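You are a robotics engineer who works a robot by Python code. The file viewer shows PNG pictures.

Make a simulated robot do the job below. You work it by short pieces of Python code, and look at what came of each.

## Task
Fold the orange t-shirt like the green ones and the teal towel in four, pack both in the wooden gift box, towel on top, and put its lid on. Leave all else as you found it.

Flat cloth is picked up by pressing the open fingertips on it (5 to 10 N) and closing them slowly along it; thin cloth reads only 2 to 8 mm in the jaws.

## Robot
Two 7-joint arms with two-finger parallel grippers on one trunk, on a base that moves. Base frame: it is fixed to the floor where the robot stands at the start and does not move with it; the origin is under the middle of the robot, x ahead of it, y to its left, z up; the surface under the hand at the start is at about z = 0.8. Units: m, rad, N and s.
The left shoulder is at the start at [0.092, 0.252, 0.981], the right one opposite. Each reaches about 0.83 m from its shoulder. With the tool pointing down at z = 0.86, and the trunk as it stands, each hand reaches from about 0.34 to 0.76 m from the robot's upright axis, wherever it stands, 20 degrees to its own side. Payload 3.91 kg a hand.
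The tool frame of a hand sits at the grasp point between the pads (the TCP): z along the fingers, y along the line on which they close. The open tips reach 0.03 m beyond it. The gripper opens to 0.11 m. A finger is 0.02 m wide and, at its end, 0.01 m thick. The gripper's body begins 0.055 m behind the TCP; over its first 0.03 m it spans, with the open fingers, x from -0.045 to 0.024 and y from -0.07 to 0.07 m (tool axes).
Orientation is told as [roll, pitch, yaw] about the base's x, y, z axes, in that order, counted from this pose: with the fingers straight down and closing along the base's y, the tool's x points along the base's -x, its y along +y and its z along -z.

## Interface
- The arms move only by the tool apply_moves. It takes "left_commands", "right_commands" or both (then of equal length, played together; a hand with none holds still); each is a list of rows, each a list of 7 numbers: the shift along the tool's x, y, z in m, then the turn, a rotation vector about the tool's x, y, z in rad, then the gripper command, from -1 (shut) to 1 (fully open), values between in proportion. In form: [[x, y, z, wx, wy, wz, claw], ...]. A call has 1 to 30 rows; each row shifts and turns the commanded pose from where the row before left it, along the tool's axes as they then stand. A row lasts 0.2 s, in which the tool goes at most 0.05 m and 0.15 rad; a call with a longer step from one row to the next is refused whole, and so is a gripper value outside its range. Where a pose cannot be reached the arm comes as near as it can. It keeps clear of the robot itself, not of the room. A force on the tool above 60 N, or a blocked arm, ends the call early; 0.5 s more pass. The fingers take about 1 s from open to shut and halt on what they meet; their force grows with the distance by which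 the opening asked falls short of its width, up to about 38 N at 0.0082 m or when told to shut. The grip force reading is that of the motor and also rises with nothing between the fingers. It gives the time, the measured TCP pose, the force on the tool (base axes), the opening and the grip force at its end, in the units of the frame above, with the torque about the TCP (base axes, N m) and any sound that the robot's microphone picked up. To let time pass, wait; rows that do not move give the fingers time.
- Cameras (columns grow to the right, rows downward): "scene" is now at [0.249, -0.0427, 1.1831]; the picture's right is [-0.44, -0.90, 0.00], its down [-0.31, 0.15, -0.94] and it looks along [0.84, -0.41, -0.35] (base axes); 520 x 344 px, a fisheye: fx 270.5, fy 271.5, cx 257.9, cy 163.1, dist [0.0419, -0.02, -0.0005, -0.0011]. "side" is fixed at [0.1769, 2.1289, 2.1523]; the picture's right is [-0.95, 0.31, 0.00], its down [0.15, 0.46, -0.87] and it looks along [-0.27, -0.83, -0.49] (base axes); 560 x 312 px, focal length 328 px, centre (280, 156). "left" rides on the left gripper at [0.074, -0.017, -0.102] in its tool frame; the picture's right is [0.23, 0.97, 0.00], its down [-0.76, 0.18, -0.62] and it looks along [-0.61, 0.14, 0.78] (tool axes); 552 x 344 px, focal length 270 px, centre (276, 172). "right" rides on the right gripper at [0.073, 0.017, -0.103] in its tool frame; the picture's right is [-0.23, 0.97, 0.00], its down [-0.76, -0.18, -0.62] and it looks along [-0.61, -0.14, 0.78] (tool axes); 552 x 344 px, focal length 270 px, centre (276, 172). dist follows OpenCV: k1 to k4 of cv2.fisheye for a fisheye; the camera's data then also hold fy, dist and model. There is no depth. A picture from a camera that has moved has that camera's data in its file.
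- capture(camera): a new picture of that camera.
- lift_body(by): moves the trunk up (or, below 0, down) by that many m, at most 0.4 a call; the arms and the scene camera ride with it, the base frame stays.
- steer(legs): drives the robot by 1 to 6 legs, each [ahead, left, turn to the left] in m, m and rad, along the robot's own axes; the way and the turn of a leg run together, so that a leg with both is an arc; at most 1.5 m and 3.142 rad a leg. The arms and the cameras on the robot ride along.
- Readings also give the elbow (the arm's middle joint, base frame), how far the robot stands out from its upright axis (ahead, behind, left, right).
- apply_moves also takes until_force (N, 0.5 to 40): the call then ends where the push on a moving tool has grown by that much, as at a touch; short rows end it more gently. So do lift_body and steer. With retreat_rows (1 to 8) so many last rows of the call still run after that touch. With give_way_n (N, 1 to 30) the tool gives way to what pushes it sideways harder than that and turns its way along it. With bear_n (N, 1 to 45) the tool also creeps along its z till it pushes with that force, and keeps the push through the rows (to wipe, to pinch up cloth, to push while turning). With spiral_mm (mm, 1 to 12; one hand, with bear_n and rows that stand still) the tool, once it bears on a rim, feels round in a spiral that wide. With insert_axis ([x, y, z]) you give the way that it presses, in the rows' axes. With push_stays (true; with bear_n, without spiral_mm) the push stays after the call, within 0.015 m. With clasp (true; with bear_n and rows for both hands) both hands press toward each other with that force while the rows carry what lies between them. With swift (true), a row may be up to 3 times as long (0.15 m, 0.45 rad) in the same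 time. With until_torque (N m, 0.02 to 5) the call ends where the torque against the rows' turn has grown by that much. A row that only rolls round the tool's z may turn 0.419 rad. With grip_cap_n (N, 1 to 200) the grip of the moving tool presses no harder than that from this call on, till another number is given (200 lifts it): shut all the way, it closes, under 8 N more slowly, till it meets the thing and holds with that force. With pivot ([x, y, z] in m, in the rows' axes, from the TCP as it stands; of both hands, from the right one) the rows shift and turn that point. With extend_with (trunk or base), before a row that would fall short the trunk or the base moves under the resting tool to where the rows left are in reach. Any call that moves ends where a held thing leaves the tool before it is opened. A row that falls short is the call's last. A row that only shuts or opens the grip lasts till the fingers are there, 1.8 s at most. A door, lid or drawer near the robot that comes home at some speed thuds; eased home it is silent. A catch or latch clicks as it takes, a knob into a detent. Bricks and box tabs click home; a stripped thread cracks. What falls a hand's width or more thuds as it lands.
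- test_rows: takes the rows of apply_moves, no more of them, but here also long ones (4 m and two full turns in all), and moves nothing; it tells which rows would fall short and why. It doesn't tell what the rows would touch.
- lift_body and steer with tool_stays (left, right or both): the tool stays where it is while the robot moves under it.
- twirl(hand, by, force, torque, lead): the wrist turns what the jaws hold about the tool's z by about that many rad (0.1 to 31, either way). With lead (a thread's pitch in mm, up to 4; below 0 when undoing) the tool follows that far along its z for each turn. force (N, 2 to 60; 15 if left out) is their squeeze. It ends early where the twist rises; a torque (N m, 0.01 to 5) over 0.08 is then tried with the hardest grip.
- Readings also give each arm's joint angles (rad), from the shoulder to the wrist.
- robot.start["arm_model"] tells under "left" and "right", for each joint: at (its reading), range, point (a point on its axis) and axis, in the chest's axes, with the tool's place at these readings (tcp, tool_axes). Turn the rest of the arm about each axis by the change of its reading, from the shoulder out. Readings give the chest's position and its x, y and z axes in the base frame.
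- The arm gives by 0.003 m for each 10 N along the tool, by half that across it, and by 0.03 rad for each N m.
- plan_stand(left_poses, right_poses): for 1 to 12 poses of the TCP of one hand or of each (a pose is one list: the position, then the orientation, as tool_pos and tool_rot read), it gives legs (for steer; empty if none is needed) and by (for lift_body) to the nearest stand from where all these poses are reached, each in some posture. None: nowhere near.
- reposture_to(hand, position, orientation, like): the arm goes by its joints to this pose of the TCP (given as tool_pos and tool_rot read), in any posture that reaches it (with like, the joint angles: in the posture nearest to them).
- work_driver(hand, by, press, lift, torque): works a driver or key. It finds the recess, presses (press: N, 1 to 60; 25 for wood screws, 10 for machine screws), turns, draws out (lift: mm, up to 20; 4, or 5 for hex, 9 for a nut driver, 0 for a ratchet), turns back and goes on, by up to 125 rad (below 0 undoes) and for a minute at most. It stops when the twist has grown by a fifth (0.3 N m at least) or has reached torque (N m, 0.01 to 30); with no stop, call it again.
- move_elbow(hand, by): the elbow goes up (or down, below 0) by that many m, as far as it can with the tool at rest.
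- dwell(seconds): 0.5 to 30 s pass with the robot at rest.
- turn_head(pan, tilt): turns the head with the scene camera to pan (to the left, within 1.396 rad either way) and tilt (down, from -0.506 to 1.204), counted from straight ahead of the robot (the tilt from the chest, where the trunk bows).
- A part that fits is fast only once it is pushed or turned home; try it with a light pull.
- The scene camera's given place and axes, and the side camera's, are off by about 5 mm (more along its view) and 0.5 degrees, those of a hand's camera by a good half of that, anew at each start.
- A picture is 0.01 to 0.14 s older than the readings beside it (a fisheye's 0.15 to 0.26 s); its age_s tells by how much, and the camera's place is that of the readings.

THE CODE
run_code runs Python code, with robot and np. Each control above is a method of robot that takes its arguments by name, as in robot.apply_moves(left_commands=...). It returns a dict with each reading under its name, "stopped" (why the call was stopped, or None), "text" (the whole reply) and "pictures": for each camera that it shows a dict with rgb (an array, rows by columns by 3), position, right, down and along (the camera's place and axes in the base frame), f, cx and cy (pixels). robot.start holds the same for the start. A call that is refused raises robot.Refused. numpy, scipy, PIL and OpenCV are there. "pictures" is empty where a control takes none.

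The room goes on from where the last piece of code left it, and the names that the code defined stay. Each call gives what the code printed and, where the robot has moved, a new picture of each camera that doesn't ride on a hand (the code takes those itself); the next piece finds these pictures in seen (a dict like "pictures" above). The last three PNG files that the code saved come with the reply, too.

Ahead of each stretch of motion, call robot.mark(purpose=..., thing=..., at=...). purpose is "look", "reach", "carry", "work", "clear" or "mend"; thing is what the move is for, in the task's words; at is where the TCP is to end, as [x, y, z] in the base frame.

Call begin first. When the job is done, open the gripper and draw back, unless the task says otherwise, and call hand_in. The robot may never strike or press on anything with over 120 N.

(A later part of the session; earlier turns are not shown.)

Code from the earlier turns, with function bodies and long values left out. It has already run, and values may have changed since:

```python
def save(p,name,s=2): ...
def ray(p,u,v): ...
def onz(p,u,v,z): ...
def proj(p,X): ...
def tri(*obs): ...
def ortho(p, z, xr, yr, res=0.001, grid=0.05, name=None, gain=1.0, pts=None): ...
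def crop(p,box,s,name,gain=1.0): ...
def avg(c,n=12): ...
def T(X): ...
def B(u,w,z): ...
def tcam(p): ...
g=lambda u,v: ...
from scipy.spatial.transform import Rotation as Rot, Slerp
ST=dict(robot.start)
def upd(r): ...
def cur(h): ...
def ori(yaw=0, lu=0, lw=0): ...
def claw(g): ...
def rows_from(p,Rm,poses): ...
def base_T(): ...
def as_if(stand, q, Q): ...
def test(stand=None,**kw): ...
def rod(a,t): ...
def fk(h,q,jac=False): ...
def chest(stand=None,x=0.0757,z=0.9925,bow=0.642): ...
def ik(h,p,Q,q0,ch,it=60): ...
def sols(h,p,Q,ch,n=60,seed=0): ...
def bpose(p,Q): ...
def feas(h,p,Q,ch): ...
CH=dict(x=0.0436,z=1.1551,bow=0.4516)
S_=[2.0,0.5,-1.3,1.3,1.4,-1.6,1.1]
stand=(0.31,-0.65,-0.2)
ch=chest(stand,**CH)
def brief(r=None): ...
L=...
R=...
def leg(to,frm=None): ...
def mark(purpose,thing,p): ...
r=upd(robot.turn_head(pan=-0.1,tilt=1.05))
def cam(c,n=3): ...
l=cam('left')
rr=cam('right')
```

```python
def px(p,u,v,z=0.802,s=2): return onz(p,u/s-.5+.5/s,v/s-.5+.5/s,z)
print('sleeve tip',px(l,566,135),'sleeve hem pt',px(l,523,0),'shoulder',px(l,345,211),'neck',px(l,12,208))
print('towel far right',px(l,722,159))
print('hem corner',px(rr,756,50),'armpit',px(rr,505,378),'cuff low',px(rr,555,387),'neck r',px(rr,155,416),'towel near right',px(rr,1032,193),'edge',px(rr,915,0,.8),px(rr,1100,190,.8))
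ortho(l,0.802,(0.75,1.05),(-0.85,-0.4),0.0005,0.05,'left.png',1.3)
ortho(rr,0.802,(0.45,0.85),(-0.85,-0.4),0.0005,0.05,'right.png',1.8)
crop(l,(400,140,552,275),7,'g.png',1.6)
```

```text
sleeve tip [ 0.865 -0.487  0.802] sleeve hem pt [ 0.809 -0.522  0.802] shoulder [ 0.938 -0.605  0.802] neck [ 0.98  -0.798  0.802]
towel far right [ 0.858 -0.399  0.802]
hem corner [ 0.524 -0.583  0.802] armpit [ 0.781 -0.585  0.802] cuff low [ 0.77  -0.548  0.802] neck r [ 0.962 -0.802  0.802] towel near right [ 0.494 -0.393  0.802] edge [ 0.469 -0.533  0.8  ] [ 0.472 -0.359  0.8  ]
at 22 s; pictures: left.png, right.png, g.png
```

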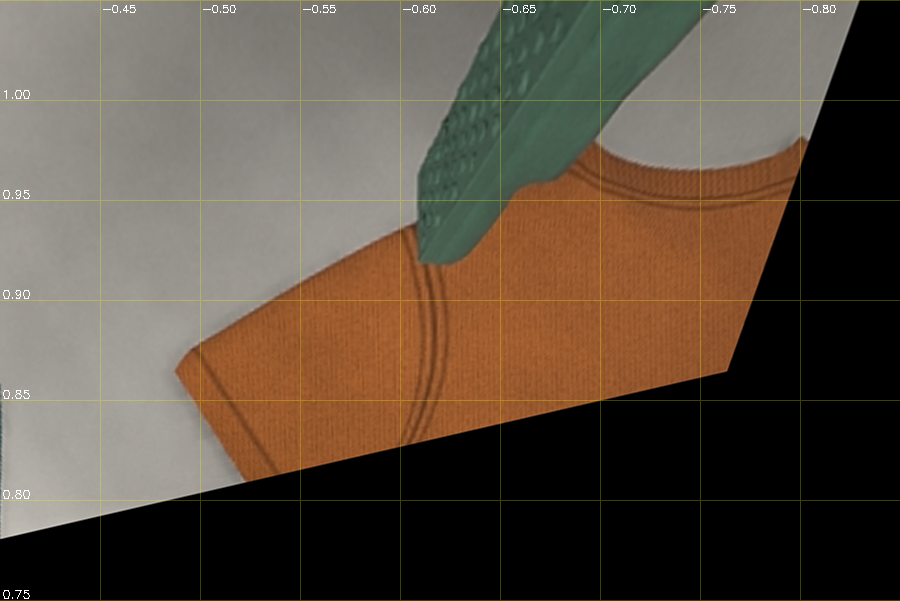

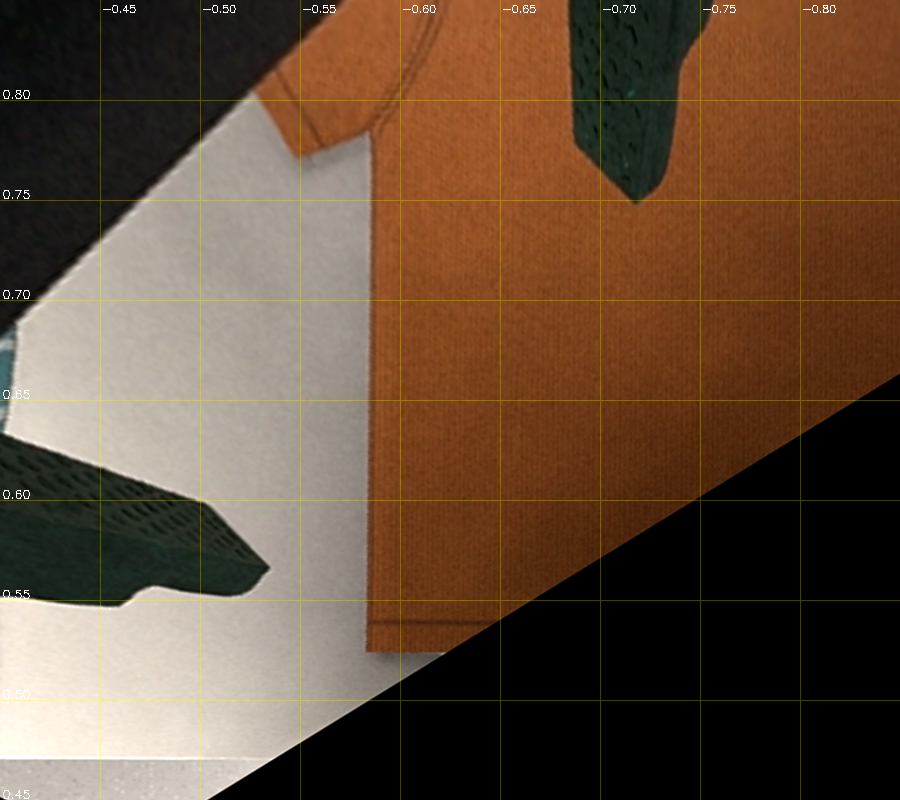

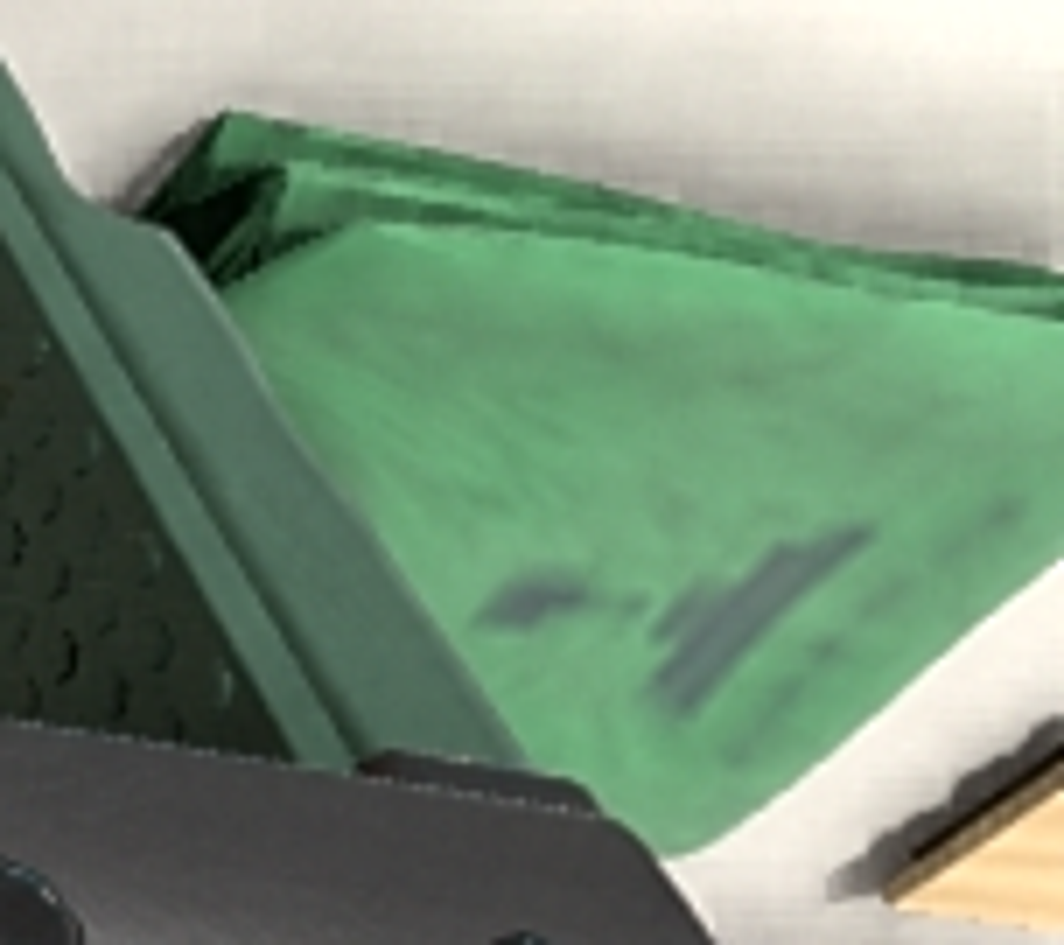

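```python
from scipy.interpolate import CubicSpline, PchipInterpolator
GAP={'left':0.11,'right':0.11}
def dense(h,wps,start=None,n=200):
    p0,Q0=start or cur(h)
    ps=[p0]+[np.array(w[0],float) for w in wps]; Qs=[Q0]+[w[1] for w in wps]; gs=[GAP[h]]+[w[2] for w in wps]
    seg=[max(np.linalg.norm(ps[i+1]-ps[i])/0.05,Rot.from_matrix(Qs[i].T@Qs[i+1]).magnitude()/0.15,1e-2) for i in range(len(wps))]
    return ps,Qs,gs,np.array(seg)
def plan(speed=0.7,n=None,ease=True,**hw):
    D={h:dense(h,w) for h,w in hw.items()}
    if len({len(v[3]) for v in D.values()})==1: sg=np.max([v[3] for v in D.values()],0); seg={h:sg for h in D}
    else: seg={h:D[h][3] for h in D}
    N=n or int(np.ceil(max(s.sum() for s in seg.values())/speed*(1.2 if ease else 1)))+1
    while True:
        x=np.arange(1,N+1)/N
        s=(0.55*x+0.45*(3*x*x-2*x**3)) if ease else x
        out={}; PP={}
        for h,(ps,Qs,gs,_) in D.items():
            t=np.r_[0,np.cumsum(seg[h])]/seg[h].sum(); t[-1]=1; s=np.clip(s,0,1)
            P_=PchipInterpolator(t,np.array(ps))(s); Q_=Slerp(t,Rot.from_matrix(np.array(Qs)))(s).as_matrix(); G_=np.interp(s,t,gs)
            PP[h]=list(zip(P_,Q_,G_)); out[h+'_commands']=rows_from(ps[0],Qs[0],PP[h])
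        A=np.vstack([np.array(v) for v in out.values()])
        if np.linalg.norm(A[:,:3],axis=1).max()<0.049 and np.linalg.norm(A[:,3:6],axis=1).max()<0.148: return out,PP
        N+=1
def run(out,check=True,**kw):
    N=len(next(iter(out.values())))
    if check and N<=30:
        t=robot.test_rows(**out)['text']
        if 'every row' not in t: print('NOT RUN:',t); return None
    for i in range(0,N,30):
        r=upd(robot.apply_moves(**{k:v[i:i+30] for k,v in out.items()},**kw))
        if r['stopped']: break
    for k,v in out.items(): GAP[k.split('_')[0]]=(v[-1][6]+1)*0.055
    brief(r); return r
def go(speed=0.7,n=None,ease=True,kw={},check=True,**hw):
    out,PP=plan(speed,n,ease,**hw); return run(out,check,**kw)
def still(h,n,g=None): return [[0,0,0,0,0,0,claw(GAP[h] if g is None else g)]]*n
def both_pics(gain=1.3):
    global l,rr
    l=cam('left'); rr=cam('right')
    def nz(p):
        a=p['rgb'].astype(float); m=np.percentile(a,90); return np.clip(255*(a*(200/m)/255)**0.85,0,255).astype(np.uint8)
    save(nz(l)[::-1,::-1].copy(),'left.png'); save(nz(rr)[::-1,::-1].copy(),'right.png')
gL=np.array([0.858,-0.520]); gR=np.array([0.524+0.0245,-0.583-0.0245])
mark('reach','orange t-shirt, left sleeve and hem corner',(*gL,0.843))
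r=go(left=[((*gL,0.89),ori(-10),0.05),((*gL,0.843),ori(-10),0.04)],right=[((*gR,0.89),ori(45),0.05),((*gR,0.843),ori(45),0.04)])
both_pics()
```

```text
left [ 0.858 -0.52   0.843] z [ 0.003  0.005 -1.   ] y [0.172 0.985 0.005] gap 0.0397 F [-0.187 -0.381  0.3  ] elb [ 0.703 -0.255  1.058] q [ 1.662  0.768 -1.412  1.712  1.297 -1.517  0.965]
right [ 0.548 -0.608  0.843] z [-0.003 -0.    -1.   ] y [-0.708  0.706  0.002] gap 0.0397 F [0.03  0.222 0.1  ] elb [ 0.64  -0.902  1.06 ] q [ 1.778 -0.117 -1.789  2.018  1.272 -1.51   1.178]
base [ 0.307 -0.644 -0.205] t 24.2
   left joints allow a turn about the tool's z of [4.014, -2.094]
   right joints allow a turn about the tool's z of [2.094, -4.189]
at 24 s; pictures: scene, side, left.png, right.png
```

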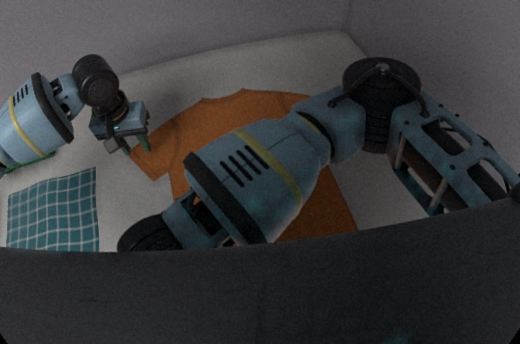

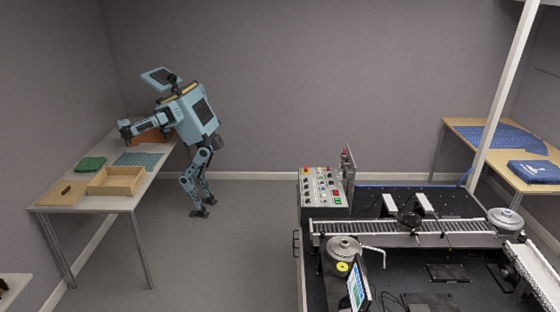

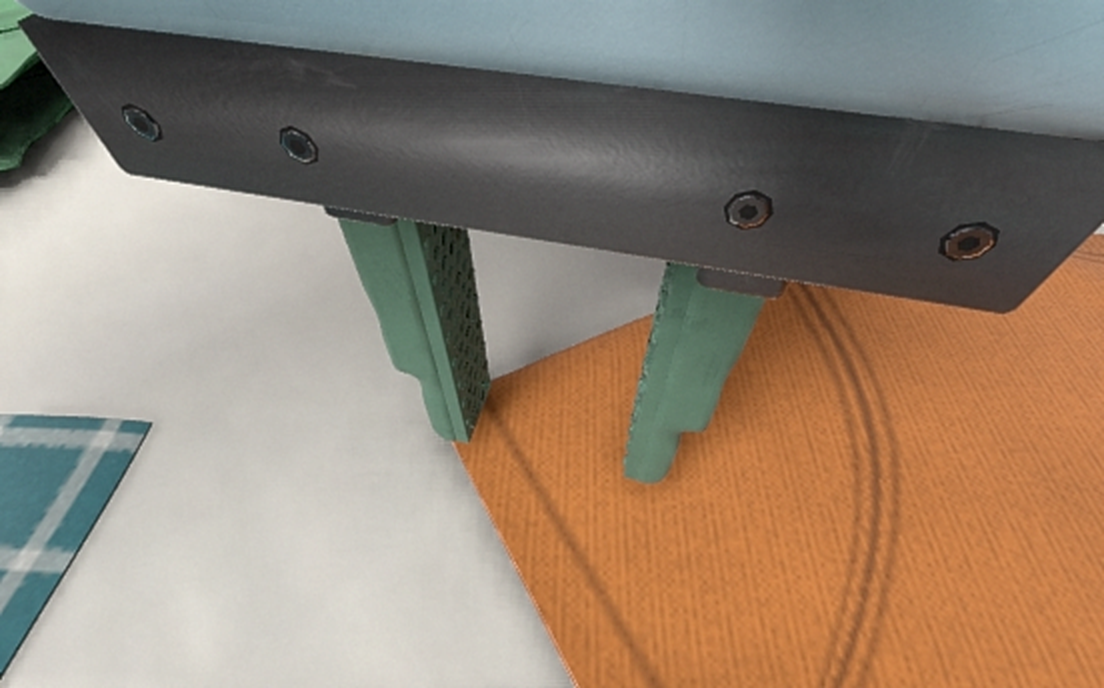

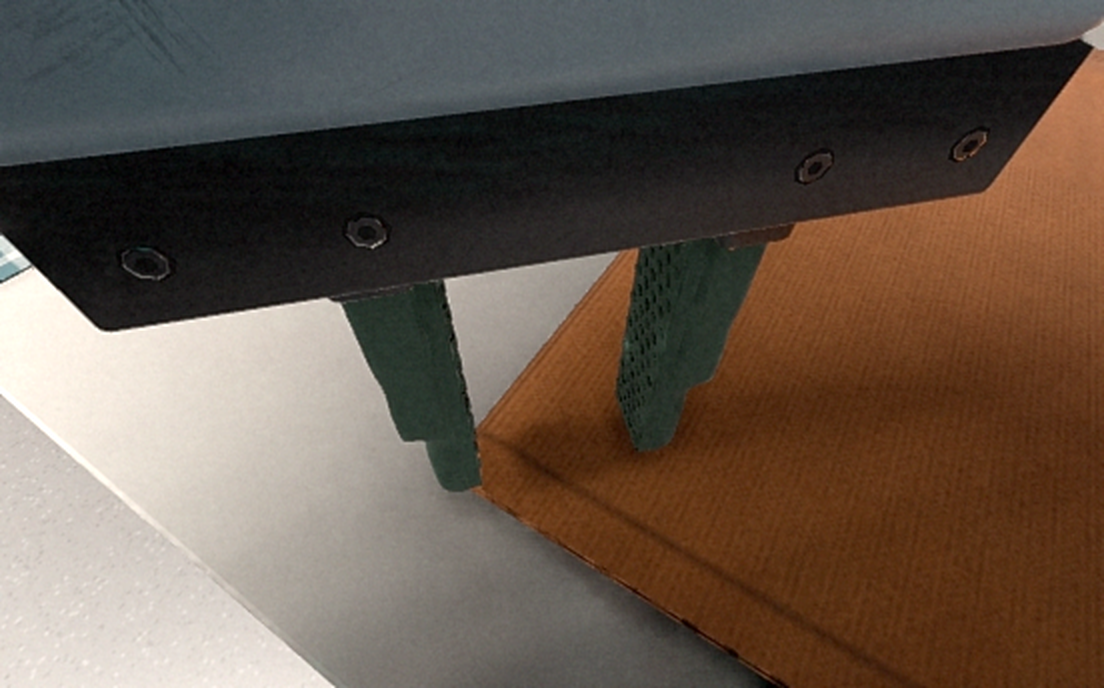

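```python
crop(rr,(130,0,330,150),6,'g.png',2.0)
print(px(rr,1104-779,688-687),px(rr,1104-484,688-492), px(rr,1104-610,688-265))
mark('work','orange t-shirt, left sleeve and hem corner',(*gL,0.833))
r=upd(robot.apply_moves(left_commands=still('left',2),right_commands=still('right',2),bear_n=7)); brief(r); print(r['text'])
both_pics()
```

```text
[ 0.523 -0.682  0.802] [ 0.525 -0.599  0.802] [ 0.624 -0.586  0.802]
left [ 0.858 -0.519  0.837] z [ 0.003  0.005 -1.   ] y [0.17  0.985 0.005] gap 0.0397 F [ 0.161 -0.473  0.1  ] elb [ 0.702 -0.255  1.056] q [ 1.653  0.766 -1.414  1.705  1.29  -1.506  0.962]
right [ 0.548 -0.608  0.838] z [-0.002  0.002 -1.   ] y [-0.708  0.706  0.003] gap 0.0397 F [0.03  0.222 0.2  ] elb [ 0.639 -0.901  1.057] q [ 1.77  -0.117 -1.798  2.012  1.262 -1.503  1.176]
base [ 0.307 -0.644 -0.205] t 25.1
   left_mean force [-0.14, -0.66, 0.32]
   right_mean force [0.18, 0.23, 0.06]
   left joints allow a turn about the tool's z of [4.014, -2.094]
   right joints allow a turn about the tool's z of [2.094, -4.189]
time_s: 25.1
left_tool_pos: [0.6449, -0.7681, 0.837]
left_tool_rot: [0.005, -0.002, -0.499]
left_wrist_force: [0.0, -0.5, 0.1]
left_mean force: [-0.14, -0.66, 0.32]
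left_moment: [0.08, 0.0, 0.0]
left_finger_gap: 0.0397
left_grip_force: 0.0
left_joint angles: [1.653, 0.766, -1.414, 1.705, 1.29, -1.506, 0.962]
left_elbow: [0.582, -0.4678, 1.0561]
right_tool_pos: [0.3231, -0.7517, 0.8384]
right_tool_rot: [0.003, 0.0, 0.459]
right_wrist_force: [0.1, 0.2, 0.2]
right_mean force: [0.18, 0.23, 0.06]
right_moment: [-0.03, 0.02, 0.0]
right_finger_gap: 0.0397
right_grip_force: 0.1
right_joint angles: [1.77, -0.117, -1.798, 2.012, 1.262, -1.503, 1.176]
right_elbow: [0.3151, -1.059, 1.057]
left joints allow a turn about the tool's z of: [4.014, -2.094]
right joints allow a turn about the tool's z of: [2.094, -4.189]
trunk travel left (down, up): [-0.409, 0.105]
robot x, y, heading: [0.0833, -0.7081, -0.533]
stands out: [0.56, 0.29, 0.53, 0.31]
chest position: [0.1215, -0.7316, 1.1547]
chest axes: [[0.7743, -0.4574, -0.4372], [0.5086, 0.861, 0.0], [0.3764, -0.2224, 0.8993]]
head pan, tilt: [-0.101, 1.051]
at 25 s; pictures: scene, side, g.png, left.png, right.png
```

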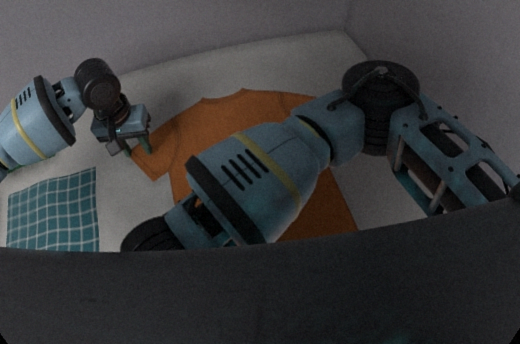

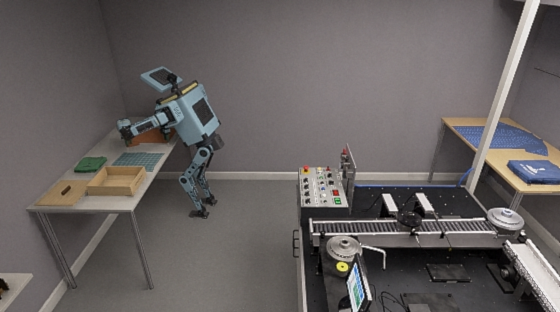

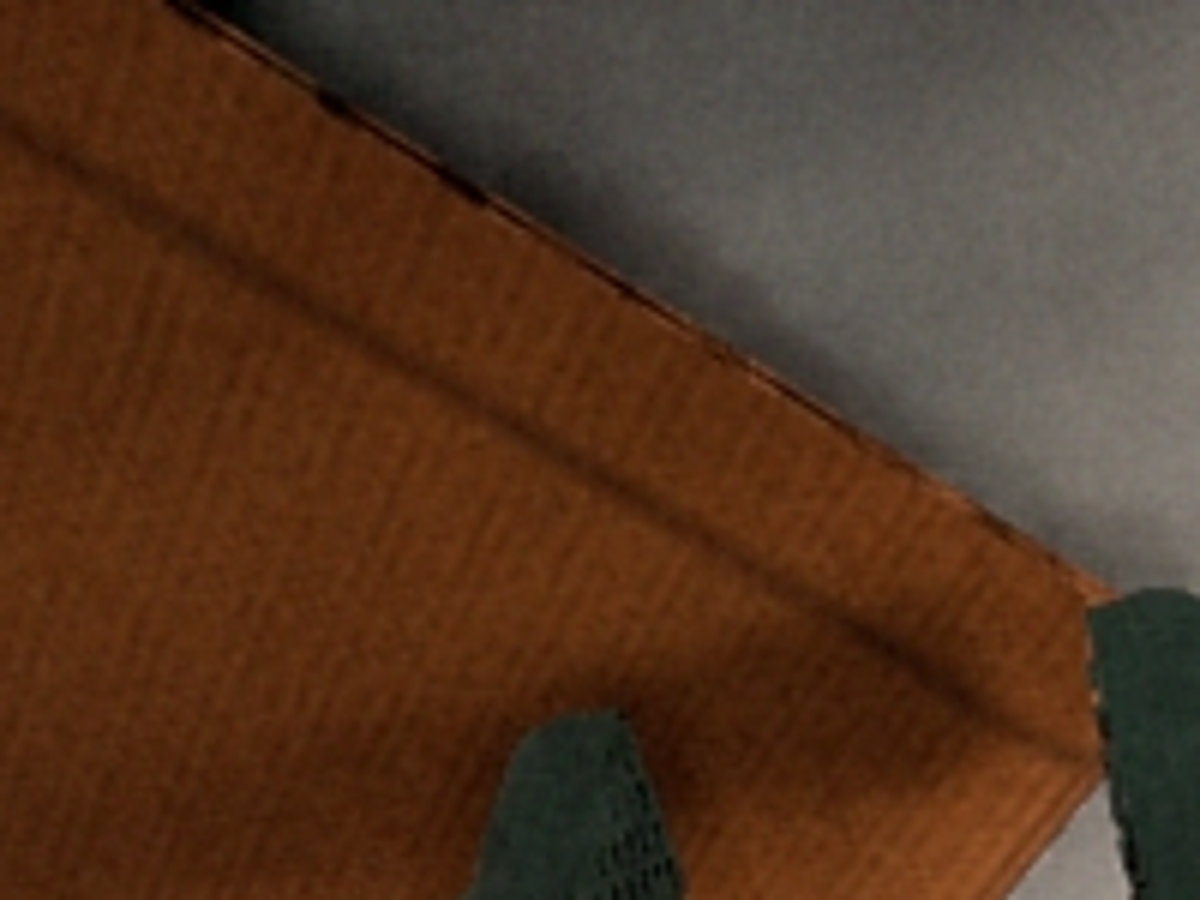

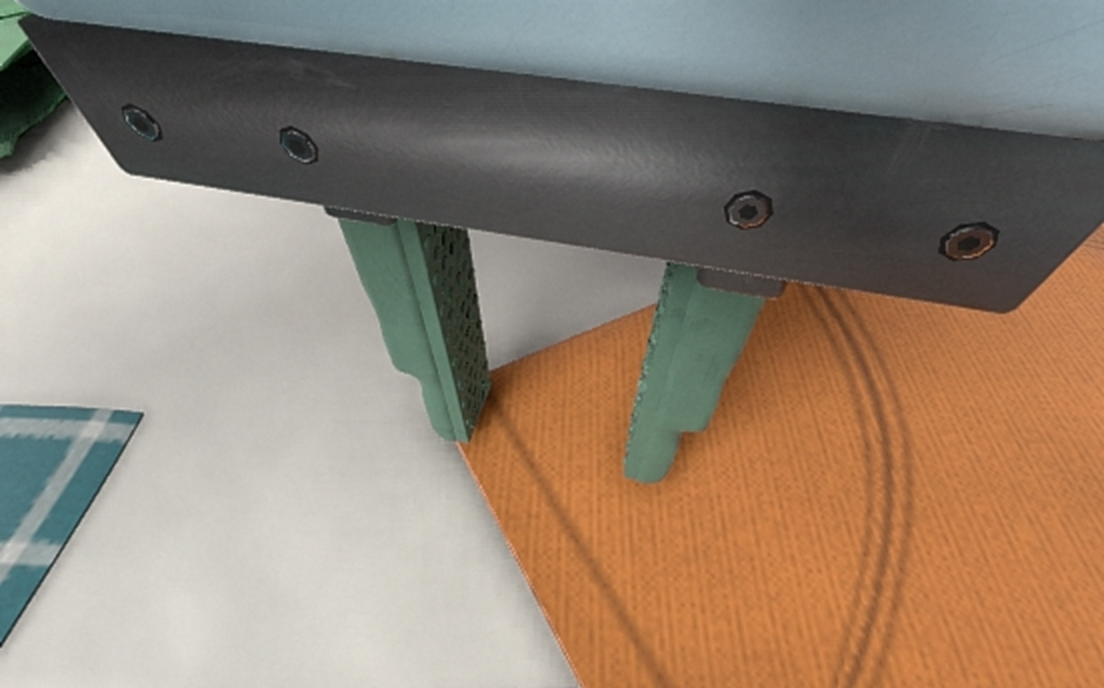

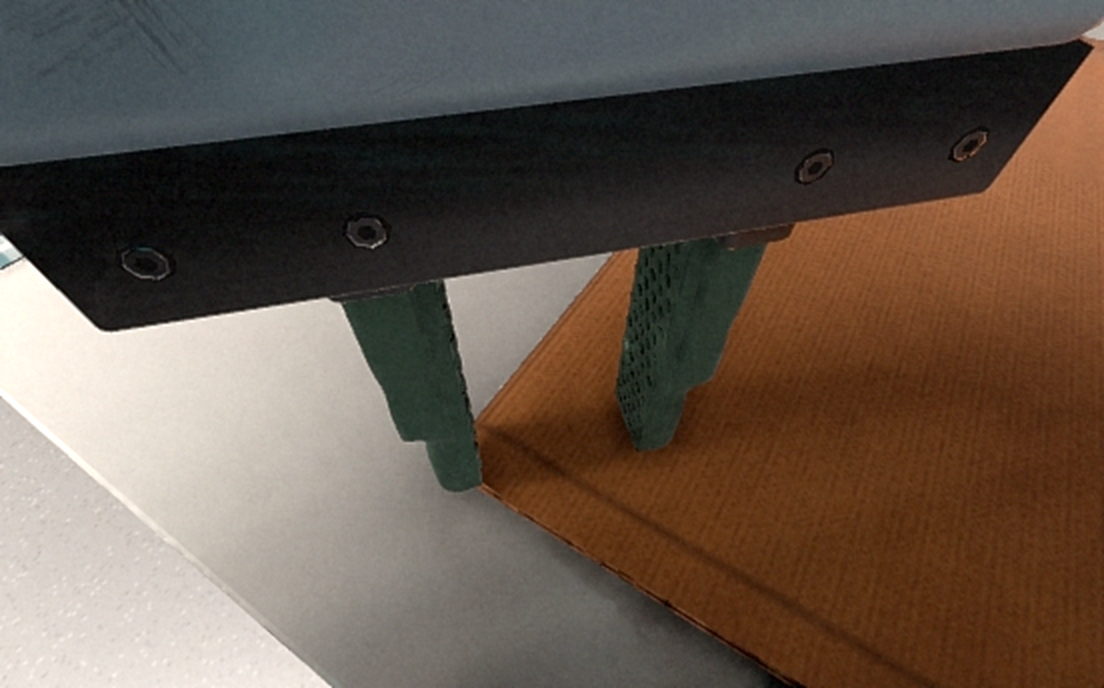

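```python
r=upd(robot.apply_moves(left_commands=still('left',6),right_commands=still('right',6),bear_n=7)); brief(r)
def pinch_rows(h,sgn,n=8,frac=1.0,tail=2,gend=0.006):
    # sgn: direction along the tool's y in which the still finger lies
    g0=GAP[h]; rows=[]
    for i in range(1,n+1):
        g=g0+(0-g0)*i/n
        dg=max(0,min(g0/n,(g+g0/n)-gend))
        rows.append([0,sgn*frac*dg/2,0,0,0,0,claw(g)])
    return rows+[[0,0,0,0,0,0,-1]]*tail
```

```text
left [ 0.858 -0.52   0.831] z [ 0.003  0.005 -1.   ] y [0.17  0.985 0.005] gap 0.0397 F [-0.731  0.596  6.9  ] elb [ 0.702 -0.257  1.053] q [ 1.641  0.761 -1.417  1.695  1.279 -1.497  0.96 ]
right [ 0.548 -0.608  0.829] z [-0.002  0.002 -1.   ] y [-0.708  0.706  0.003] gap 0.0397 F [-0.312 -0.634  9.   ] elb [ 0.638 -0.902  1.052] q [ 1.756 -0.115 -1.817  2.     1.243 -1.491  1.169]
base [ 0.307 -0.644 -0.205] t 26.7
   left_mean force [-0.56, 0.17, 4.57]
   right_mean force [0.09, -0.11, 3.11]
   left joints allow a turn about the tool's z of [4.014, -2.094]
   right joints allow a turn about the tool's z of [2.094, -4.189]
at 27 s; pictures: scene, side
```

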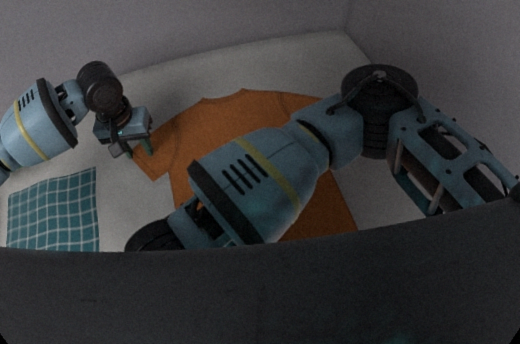

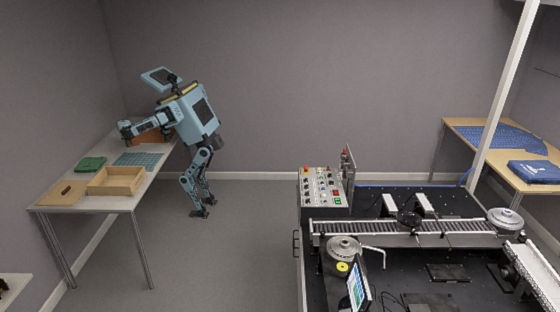

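```python
r=upd(robot.apply_moves(left_commands=pinch_rows('left',-1),right_commands=pinch_rows('right',-1),bear_n=7)); GAP.update(left=0,right=0); brief(r)
print(ST['left_grip_force'],ST['right_grip_force'])
both_pics()
```

```text
left [ 0.856 -0.536  0.831] z [ 0.005 -0.001 -1.   ] y [0.172 0.985 0.   ] gap 0.0027 F [-0.924  1.164  8.   ] elb [ 0.706 -0.268  1.049] q [ 1.639  0.724 -1.414  1.689  1.272 -1.503  0.984]
right [ 0.559 -0.619  0.829] z [-0.001  0.006 -1.   ] y [-0.708  0.706  0.005] gap 0.003 F [-0.358  1.674  5.7  ] elb [ 0.639 -0.917  1.055] q [ 1.765 -0.07  -1.812  2.011  1.243 -1.478  1.133]
base [ 0.307 -0.644 -0.205] t 29.4
   left_mean force [0.06, 1.15, 7.1]
   right_mean force [-0.55, 1.62, 6.9]
   left joints allow a turn about the tool's z of [4.014, -2.094]
   right joints allow a turn about the tool's z of [2.094, -4.189]
38.0 38.0
at 30 s; pictures: scene, side, left.png, right.png
```

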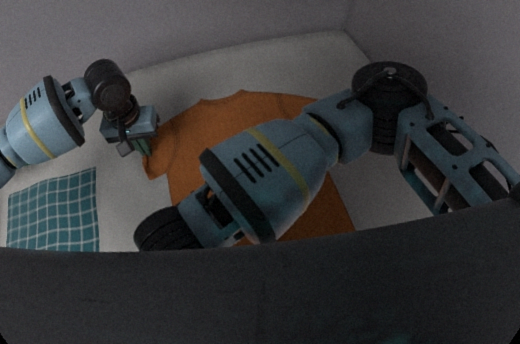

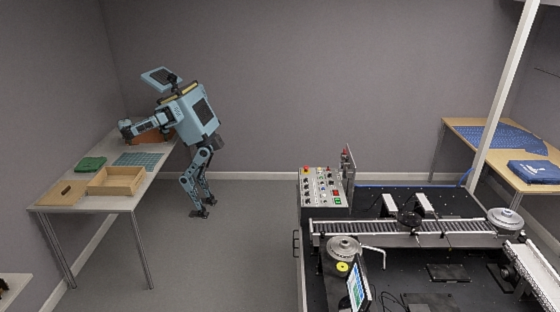

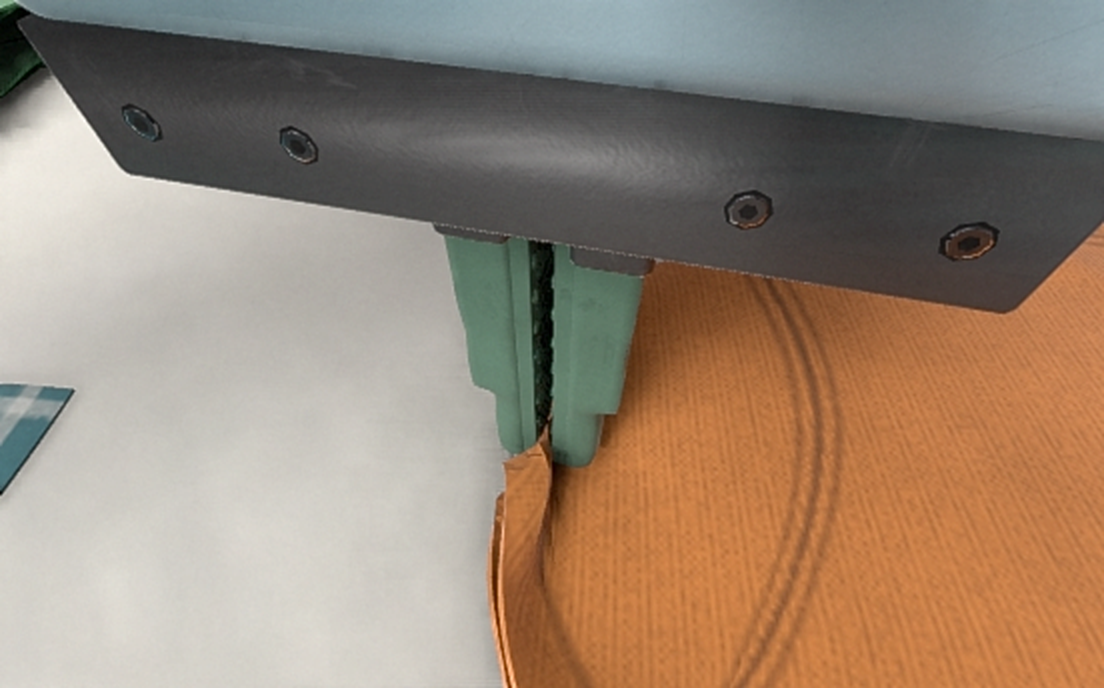

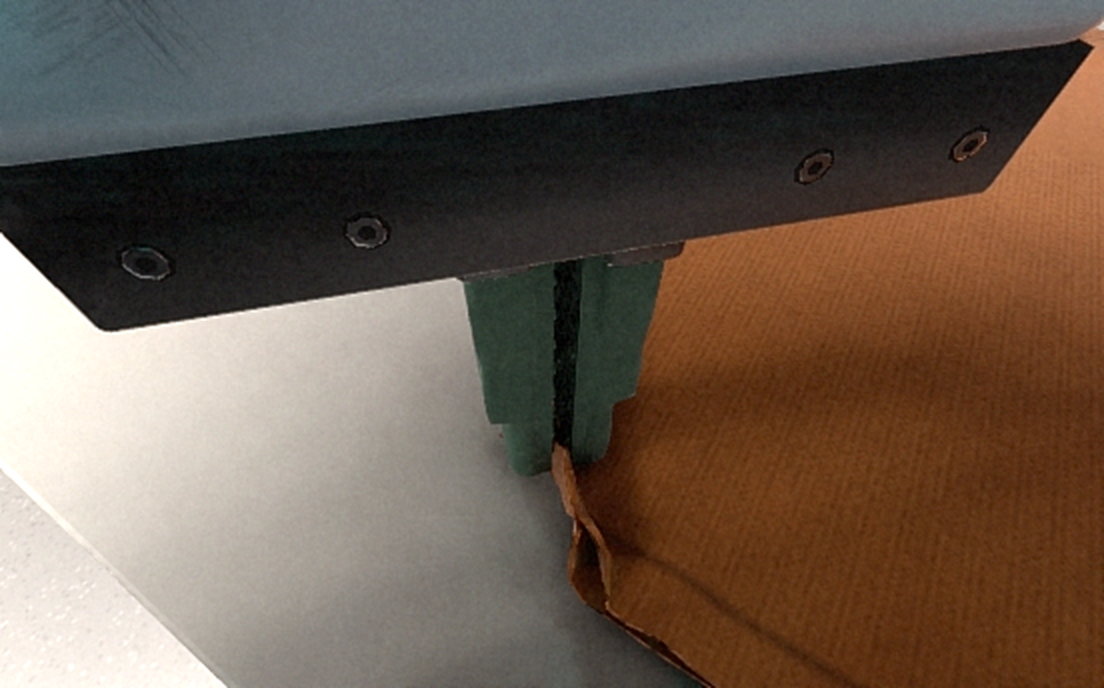

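```python
WF=-0.657
def arc(p0,wf,th,yaw0,yaw1,k=0.95,z0=0.831,zend=0.012,short=0.004,lean=(0,0),u1=None):
    r=p0[1]-wf; out=[]
    for t in th:
        a=np.radians(t); f=t/180
        rr_=r-np.sign(r)*short*f
        u=p0[0] if u1 is None else p0[0]+(u1-p0[0])*f
        out.append(((u,wf+rr_*np.cos(a),z0+k*abs(r)*np.sin(a)+zend*min(1,f*2)),ori(yaw0+(yaw1-yaw0)*f,lean[0]*f,lean[1]*f),0))
    return out
pL0=cur('left')[0].copy(); pR0=cur('right')[0].copy()
th=[15,35,55,75,95,115]
mark('work','orange t-shirt, fold the left side in',(0.856,-0.775,0.843))
r=go(speed=0.55,left=arc(pL0,WF,th,-10,10,k=0.85),right=arc(pR0,WF,th,45,-45,k=0.95))
both_pics()
s2=cam('scene',4); save(np.clip(s2['rgb']*1.8,0,255).astype(np.uint8),'scene.png',2)
```

```text
left [ 0.855 -0.707  0.933] z [-0.002  0.002 -1.   ] y [-0.047  0.999  0.002] gap 0.0024 F [-0.093 -0.348  0.4  ] elb [ 0.749 -0.42   1.09 ] q [ 1.827  0.262 -1.356  1.401  1.36  -1.7    1.358]
right [ 0.561 -0.672  0.873] z [ 0.001 -0.003 -1.   ] y [ 0.216  0.976 -0.003] gap 0.003 F [0.314 0.318 0.   ] elb [ 0.629 -0.972  1.05 ] q [ 1.733  0.099 -1.66   2.19   1.271 -1.648  2.105]
base [ 0.307 -0.644 -0.205] t 33.2
   left joints allow a turn about the tool's z of [4.363, -1.745]
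   right joints allow a turn about the tool's z of [1.047, -5.236]
at 34 s; pictures: scene, side, left.png, right.png, scene.png
```

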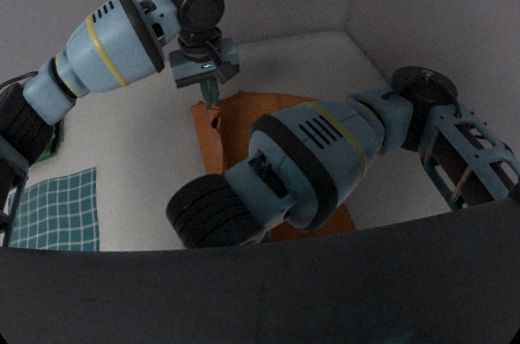

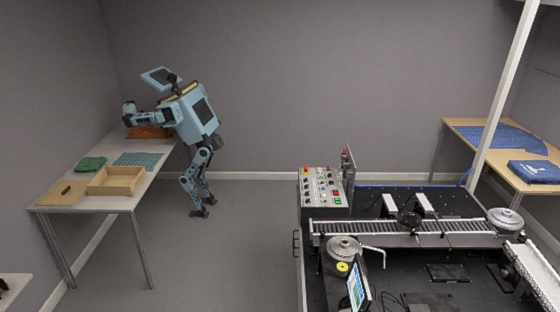

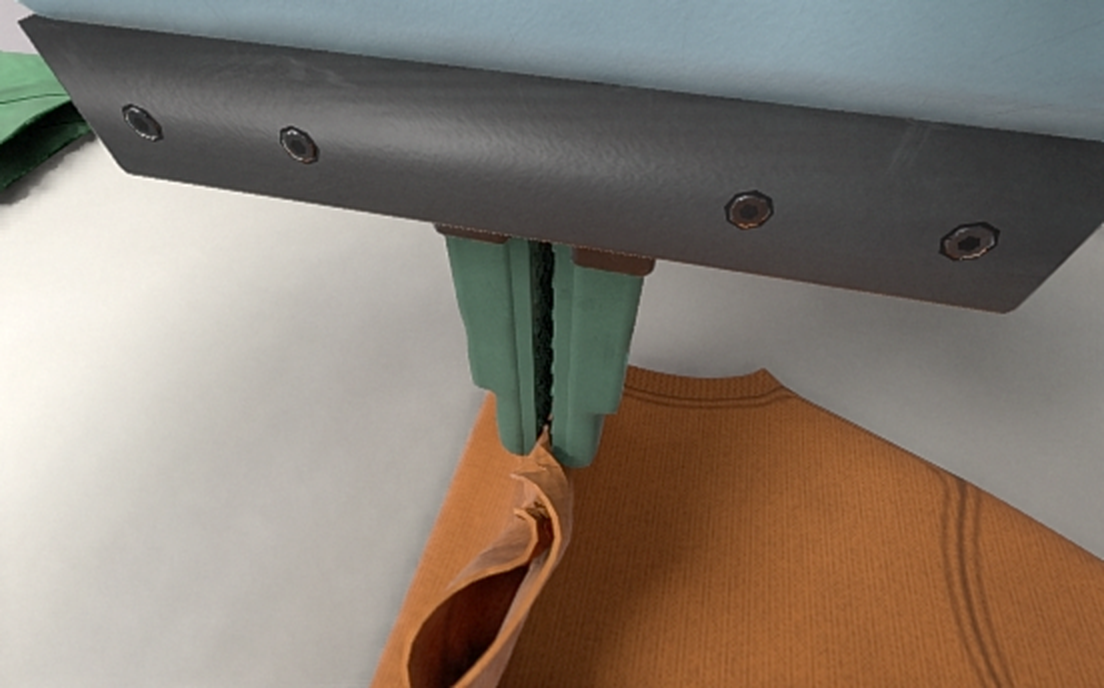

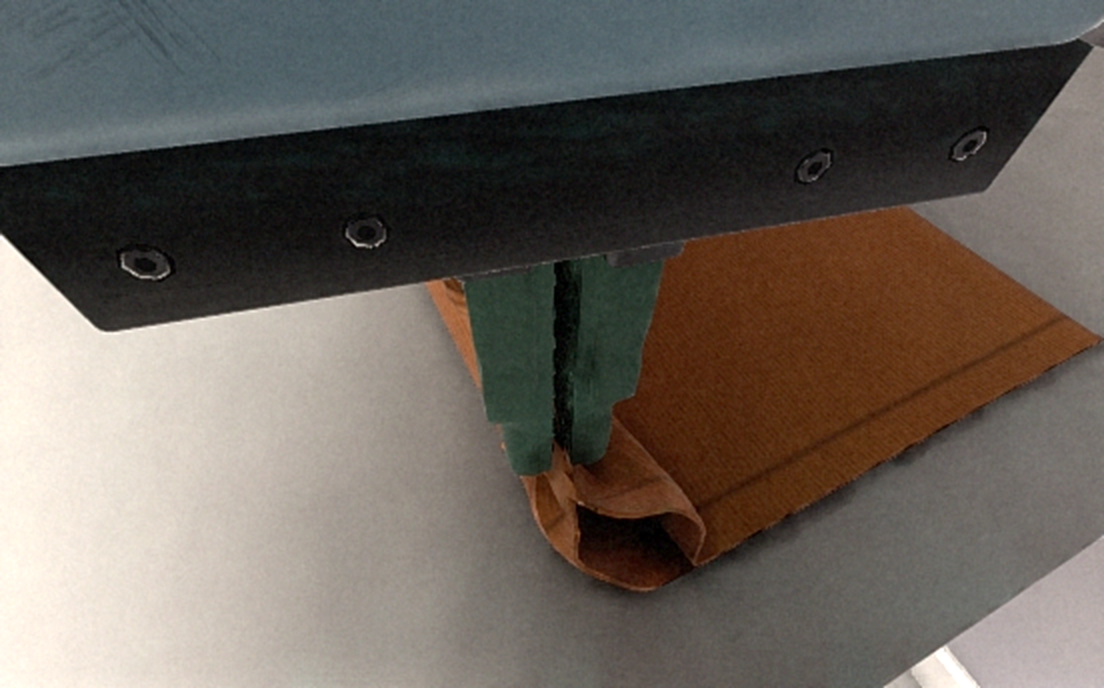

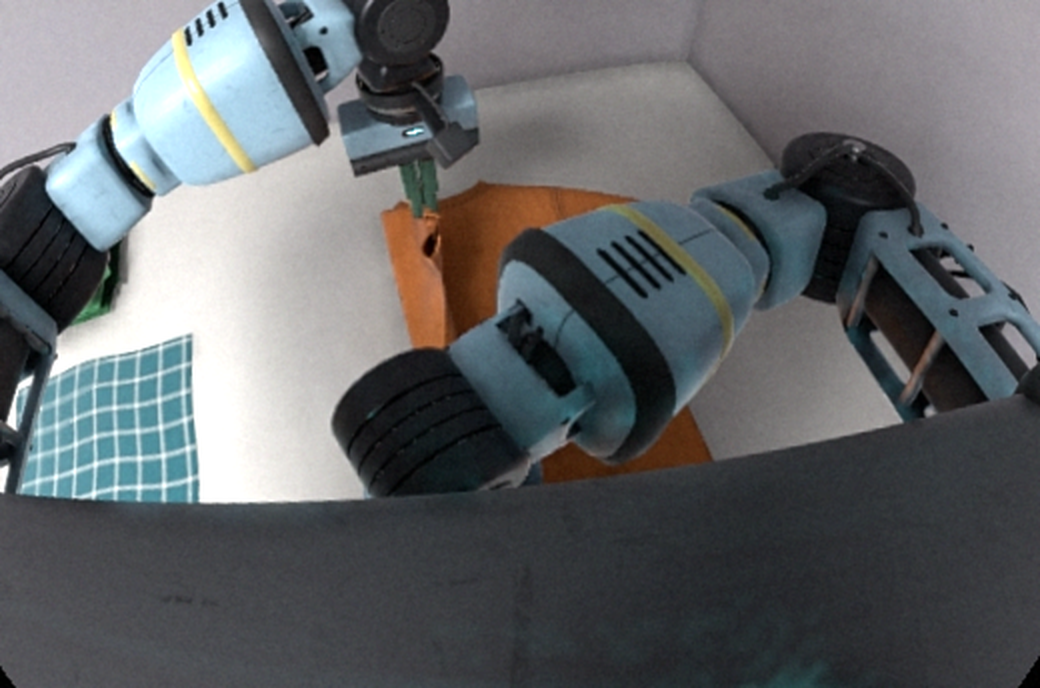

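```python
def og(p,z,xr,yr,name,res=0.0005):
    q=dict(p); a=p['rgb'].astype(float); m=np.percentile(a,90); q['rgb']=np.clip(255*(a*(200/m)/255)**0.8,0,255).astype(np.uint8)
    return ortho(q,z,xr,yr,res,0.05,name)
og(l,0.808,(0.75,1.05),(-1.05,-0.55),'left.png'); og(rr,0.808,(0.45,0.85),(-1.0,-0.55),'right.png')
```

```text
at 34 s; pictures: left.png, right.png
```

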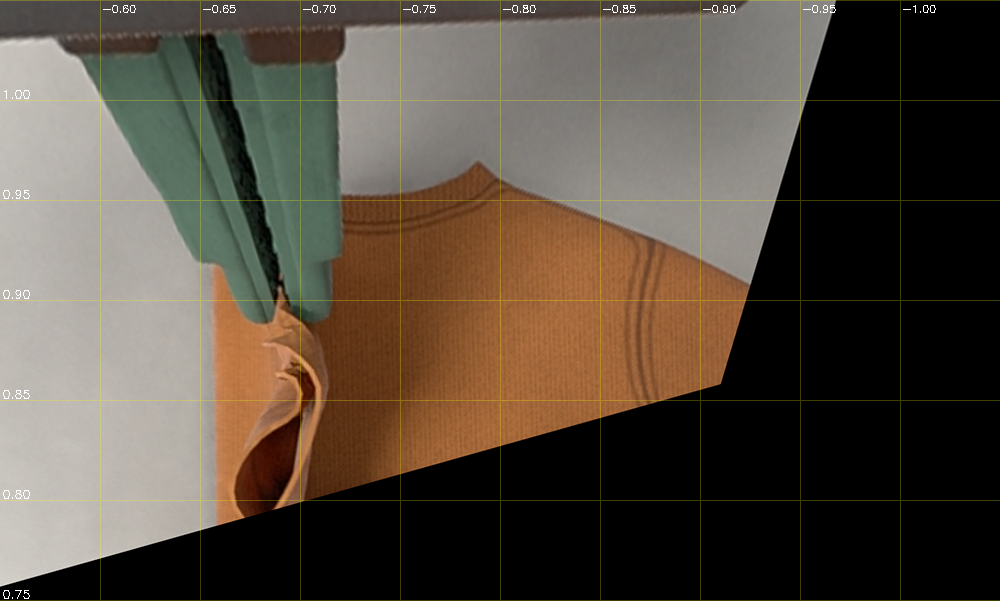

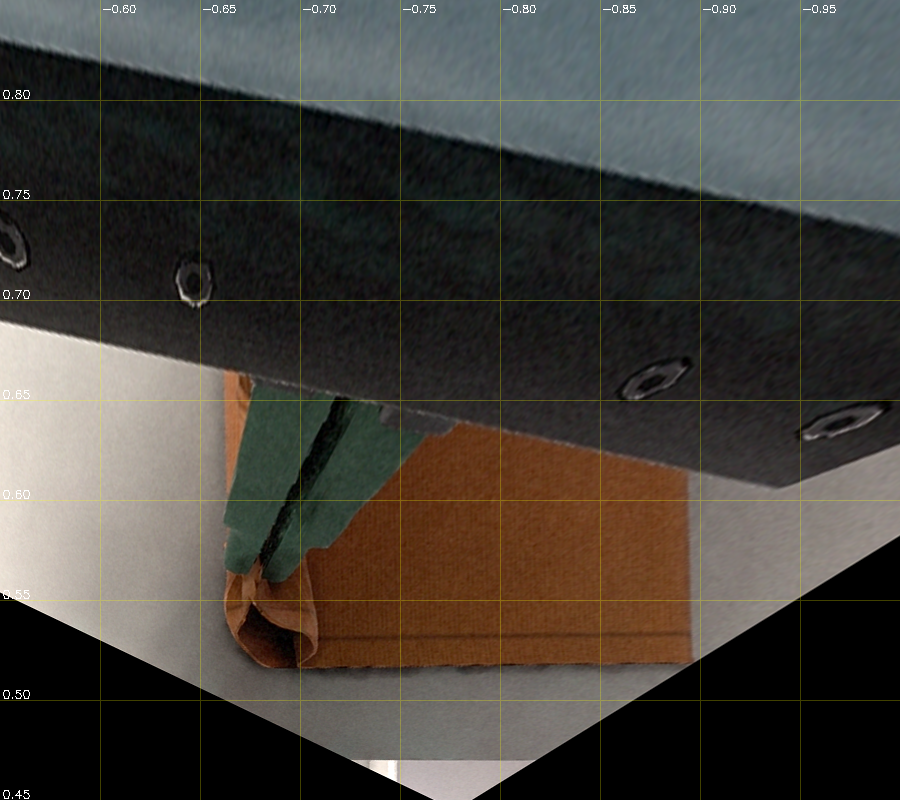

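```python
r=go(speed=0.4,left=[((0.856,-0.737,0.895),ori(6),0),((0.857,-0.760,0.850),ori(10),0)],right=[((0.556,-0.686,0.866),ori(-30),0),((0.549,-0.698,0.847),ori(-45),0)])
both_pics()
s2=cam('scene',4); save(np.clip(s2['rgb']*1.8,0,255).astype(np.uint8),'scene.png',2)
```

```text
left [ 0.857 -0.761  0.85 ] z [ 0.003  0.001 -1.   ] y [-0.172  0.985  0.   ] gap 0.0024 F [-0.187 -0.381  0.6  ] elb [ 0.734 -0.478  1.055] q [ 1.73   0.084 -1.433  1.15   1.257 -1.552  1.428]
right [ 0.549 -0.698  0.848] z [-0.003  0.    -1.   ] y [ 0.708  0.706 -0.002] gap 0.003 F [0.822 0.068 0.2  ] elb [ 0.61  -1.     1.017] q [ 1.628  0.192 -1.674  2.253  1.162 -1.677  2.641]
base [ 0.307 -0.644 -0.205] t 37.5
   left joints allow a turn about the tool's z of [4.363, -1.571]
   right joints allow a turn about the tool's z of [0.524, -5.76]
at 38 s; pictures: scene, side, left.png, right.png, scene.png
```

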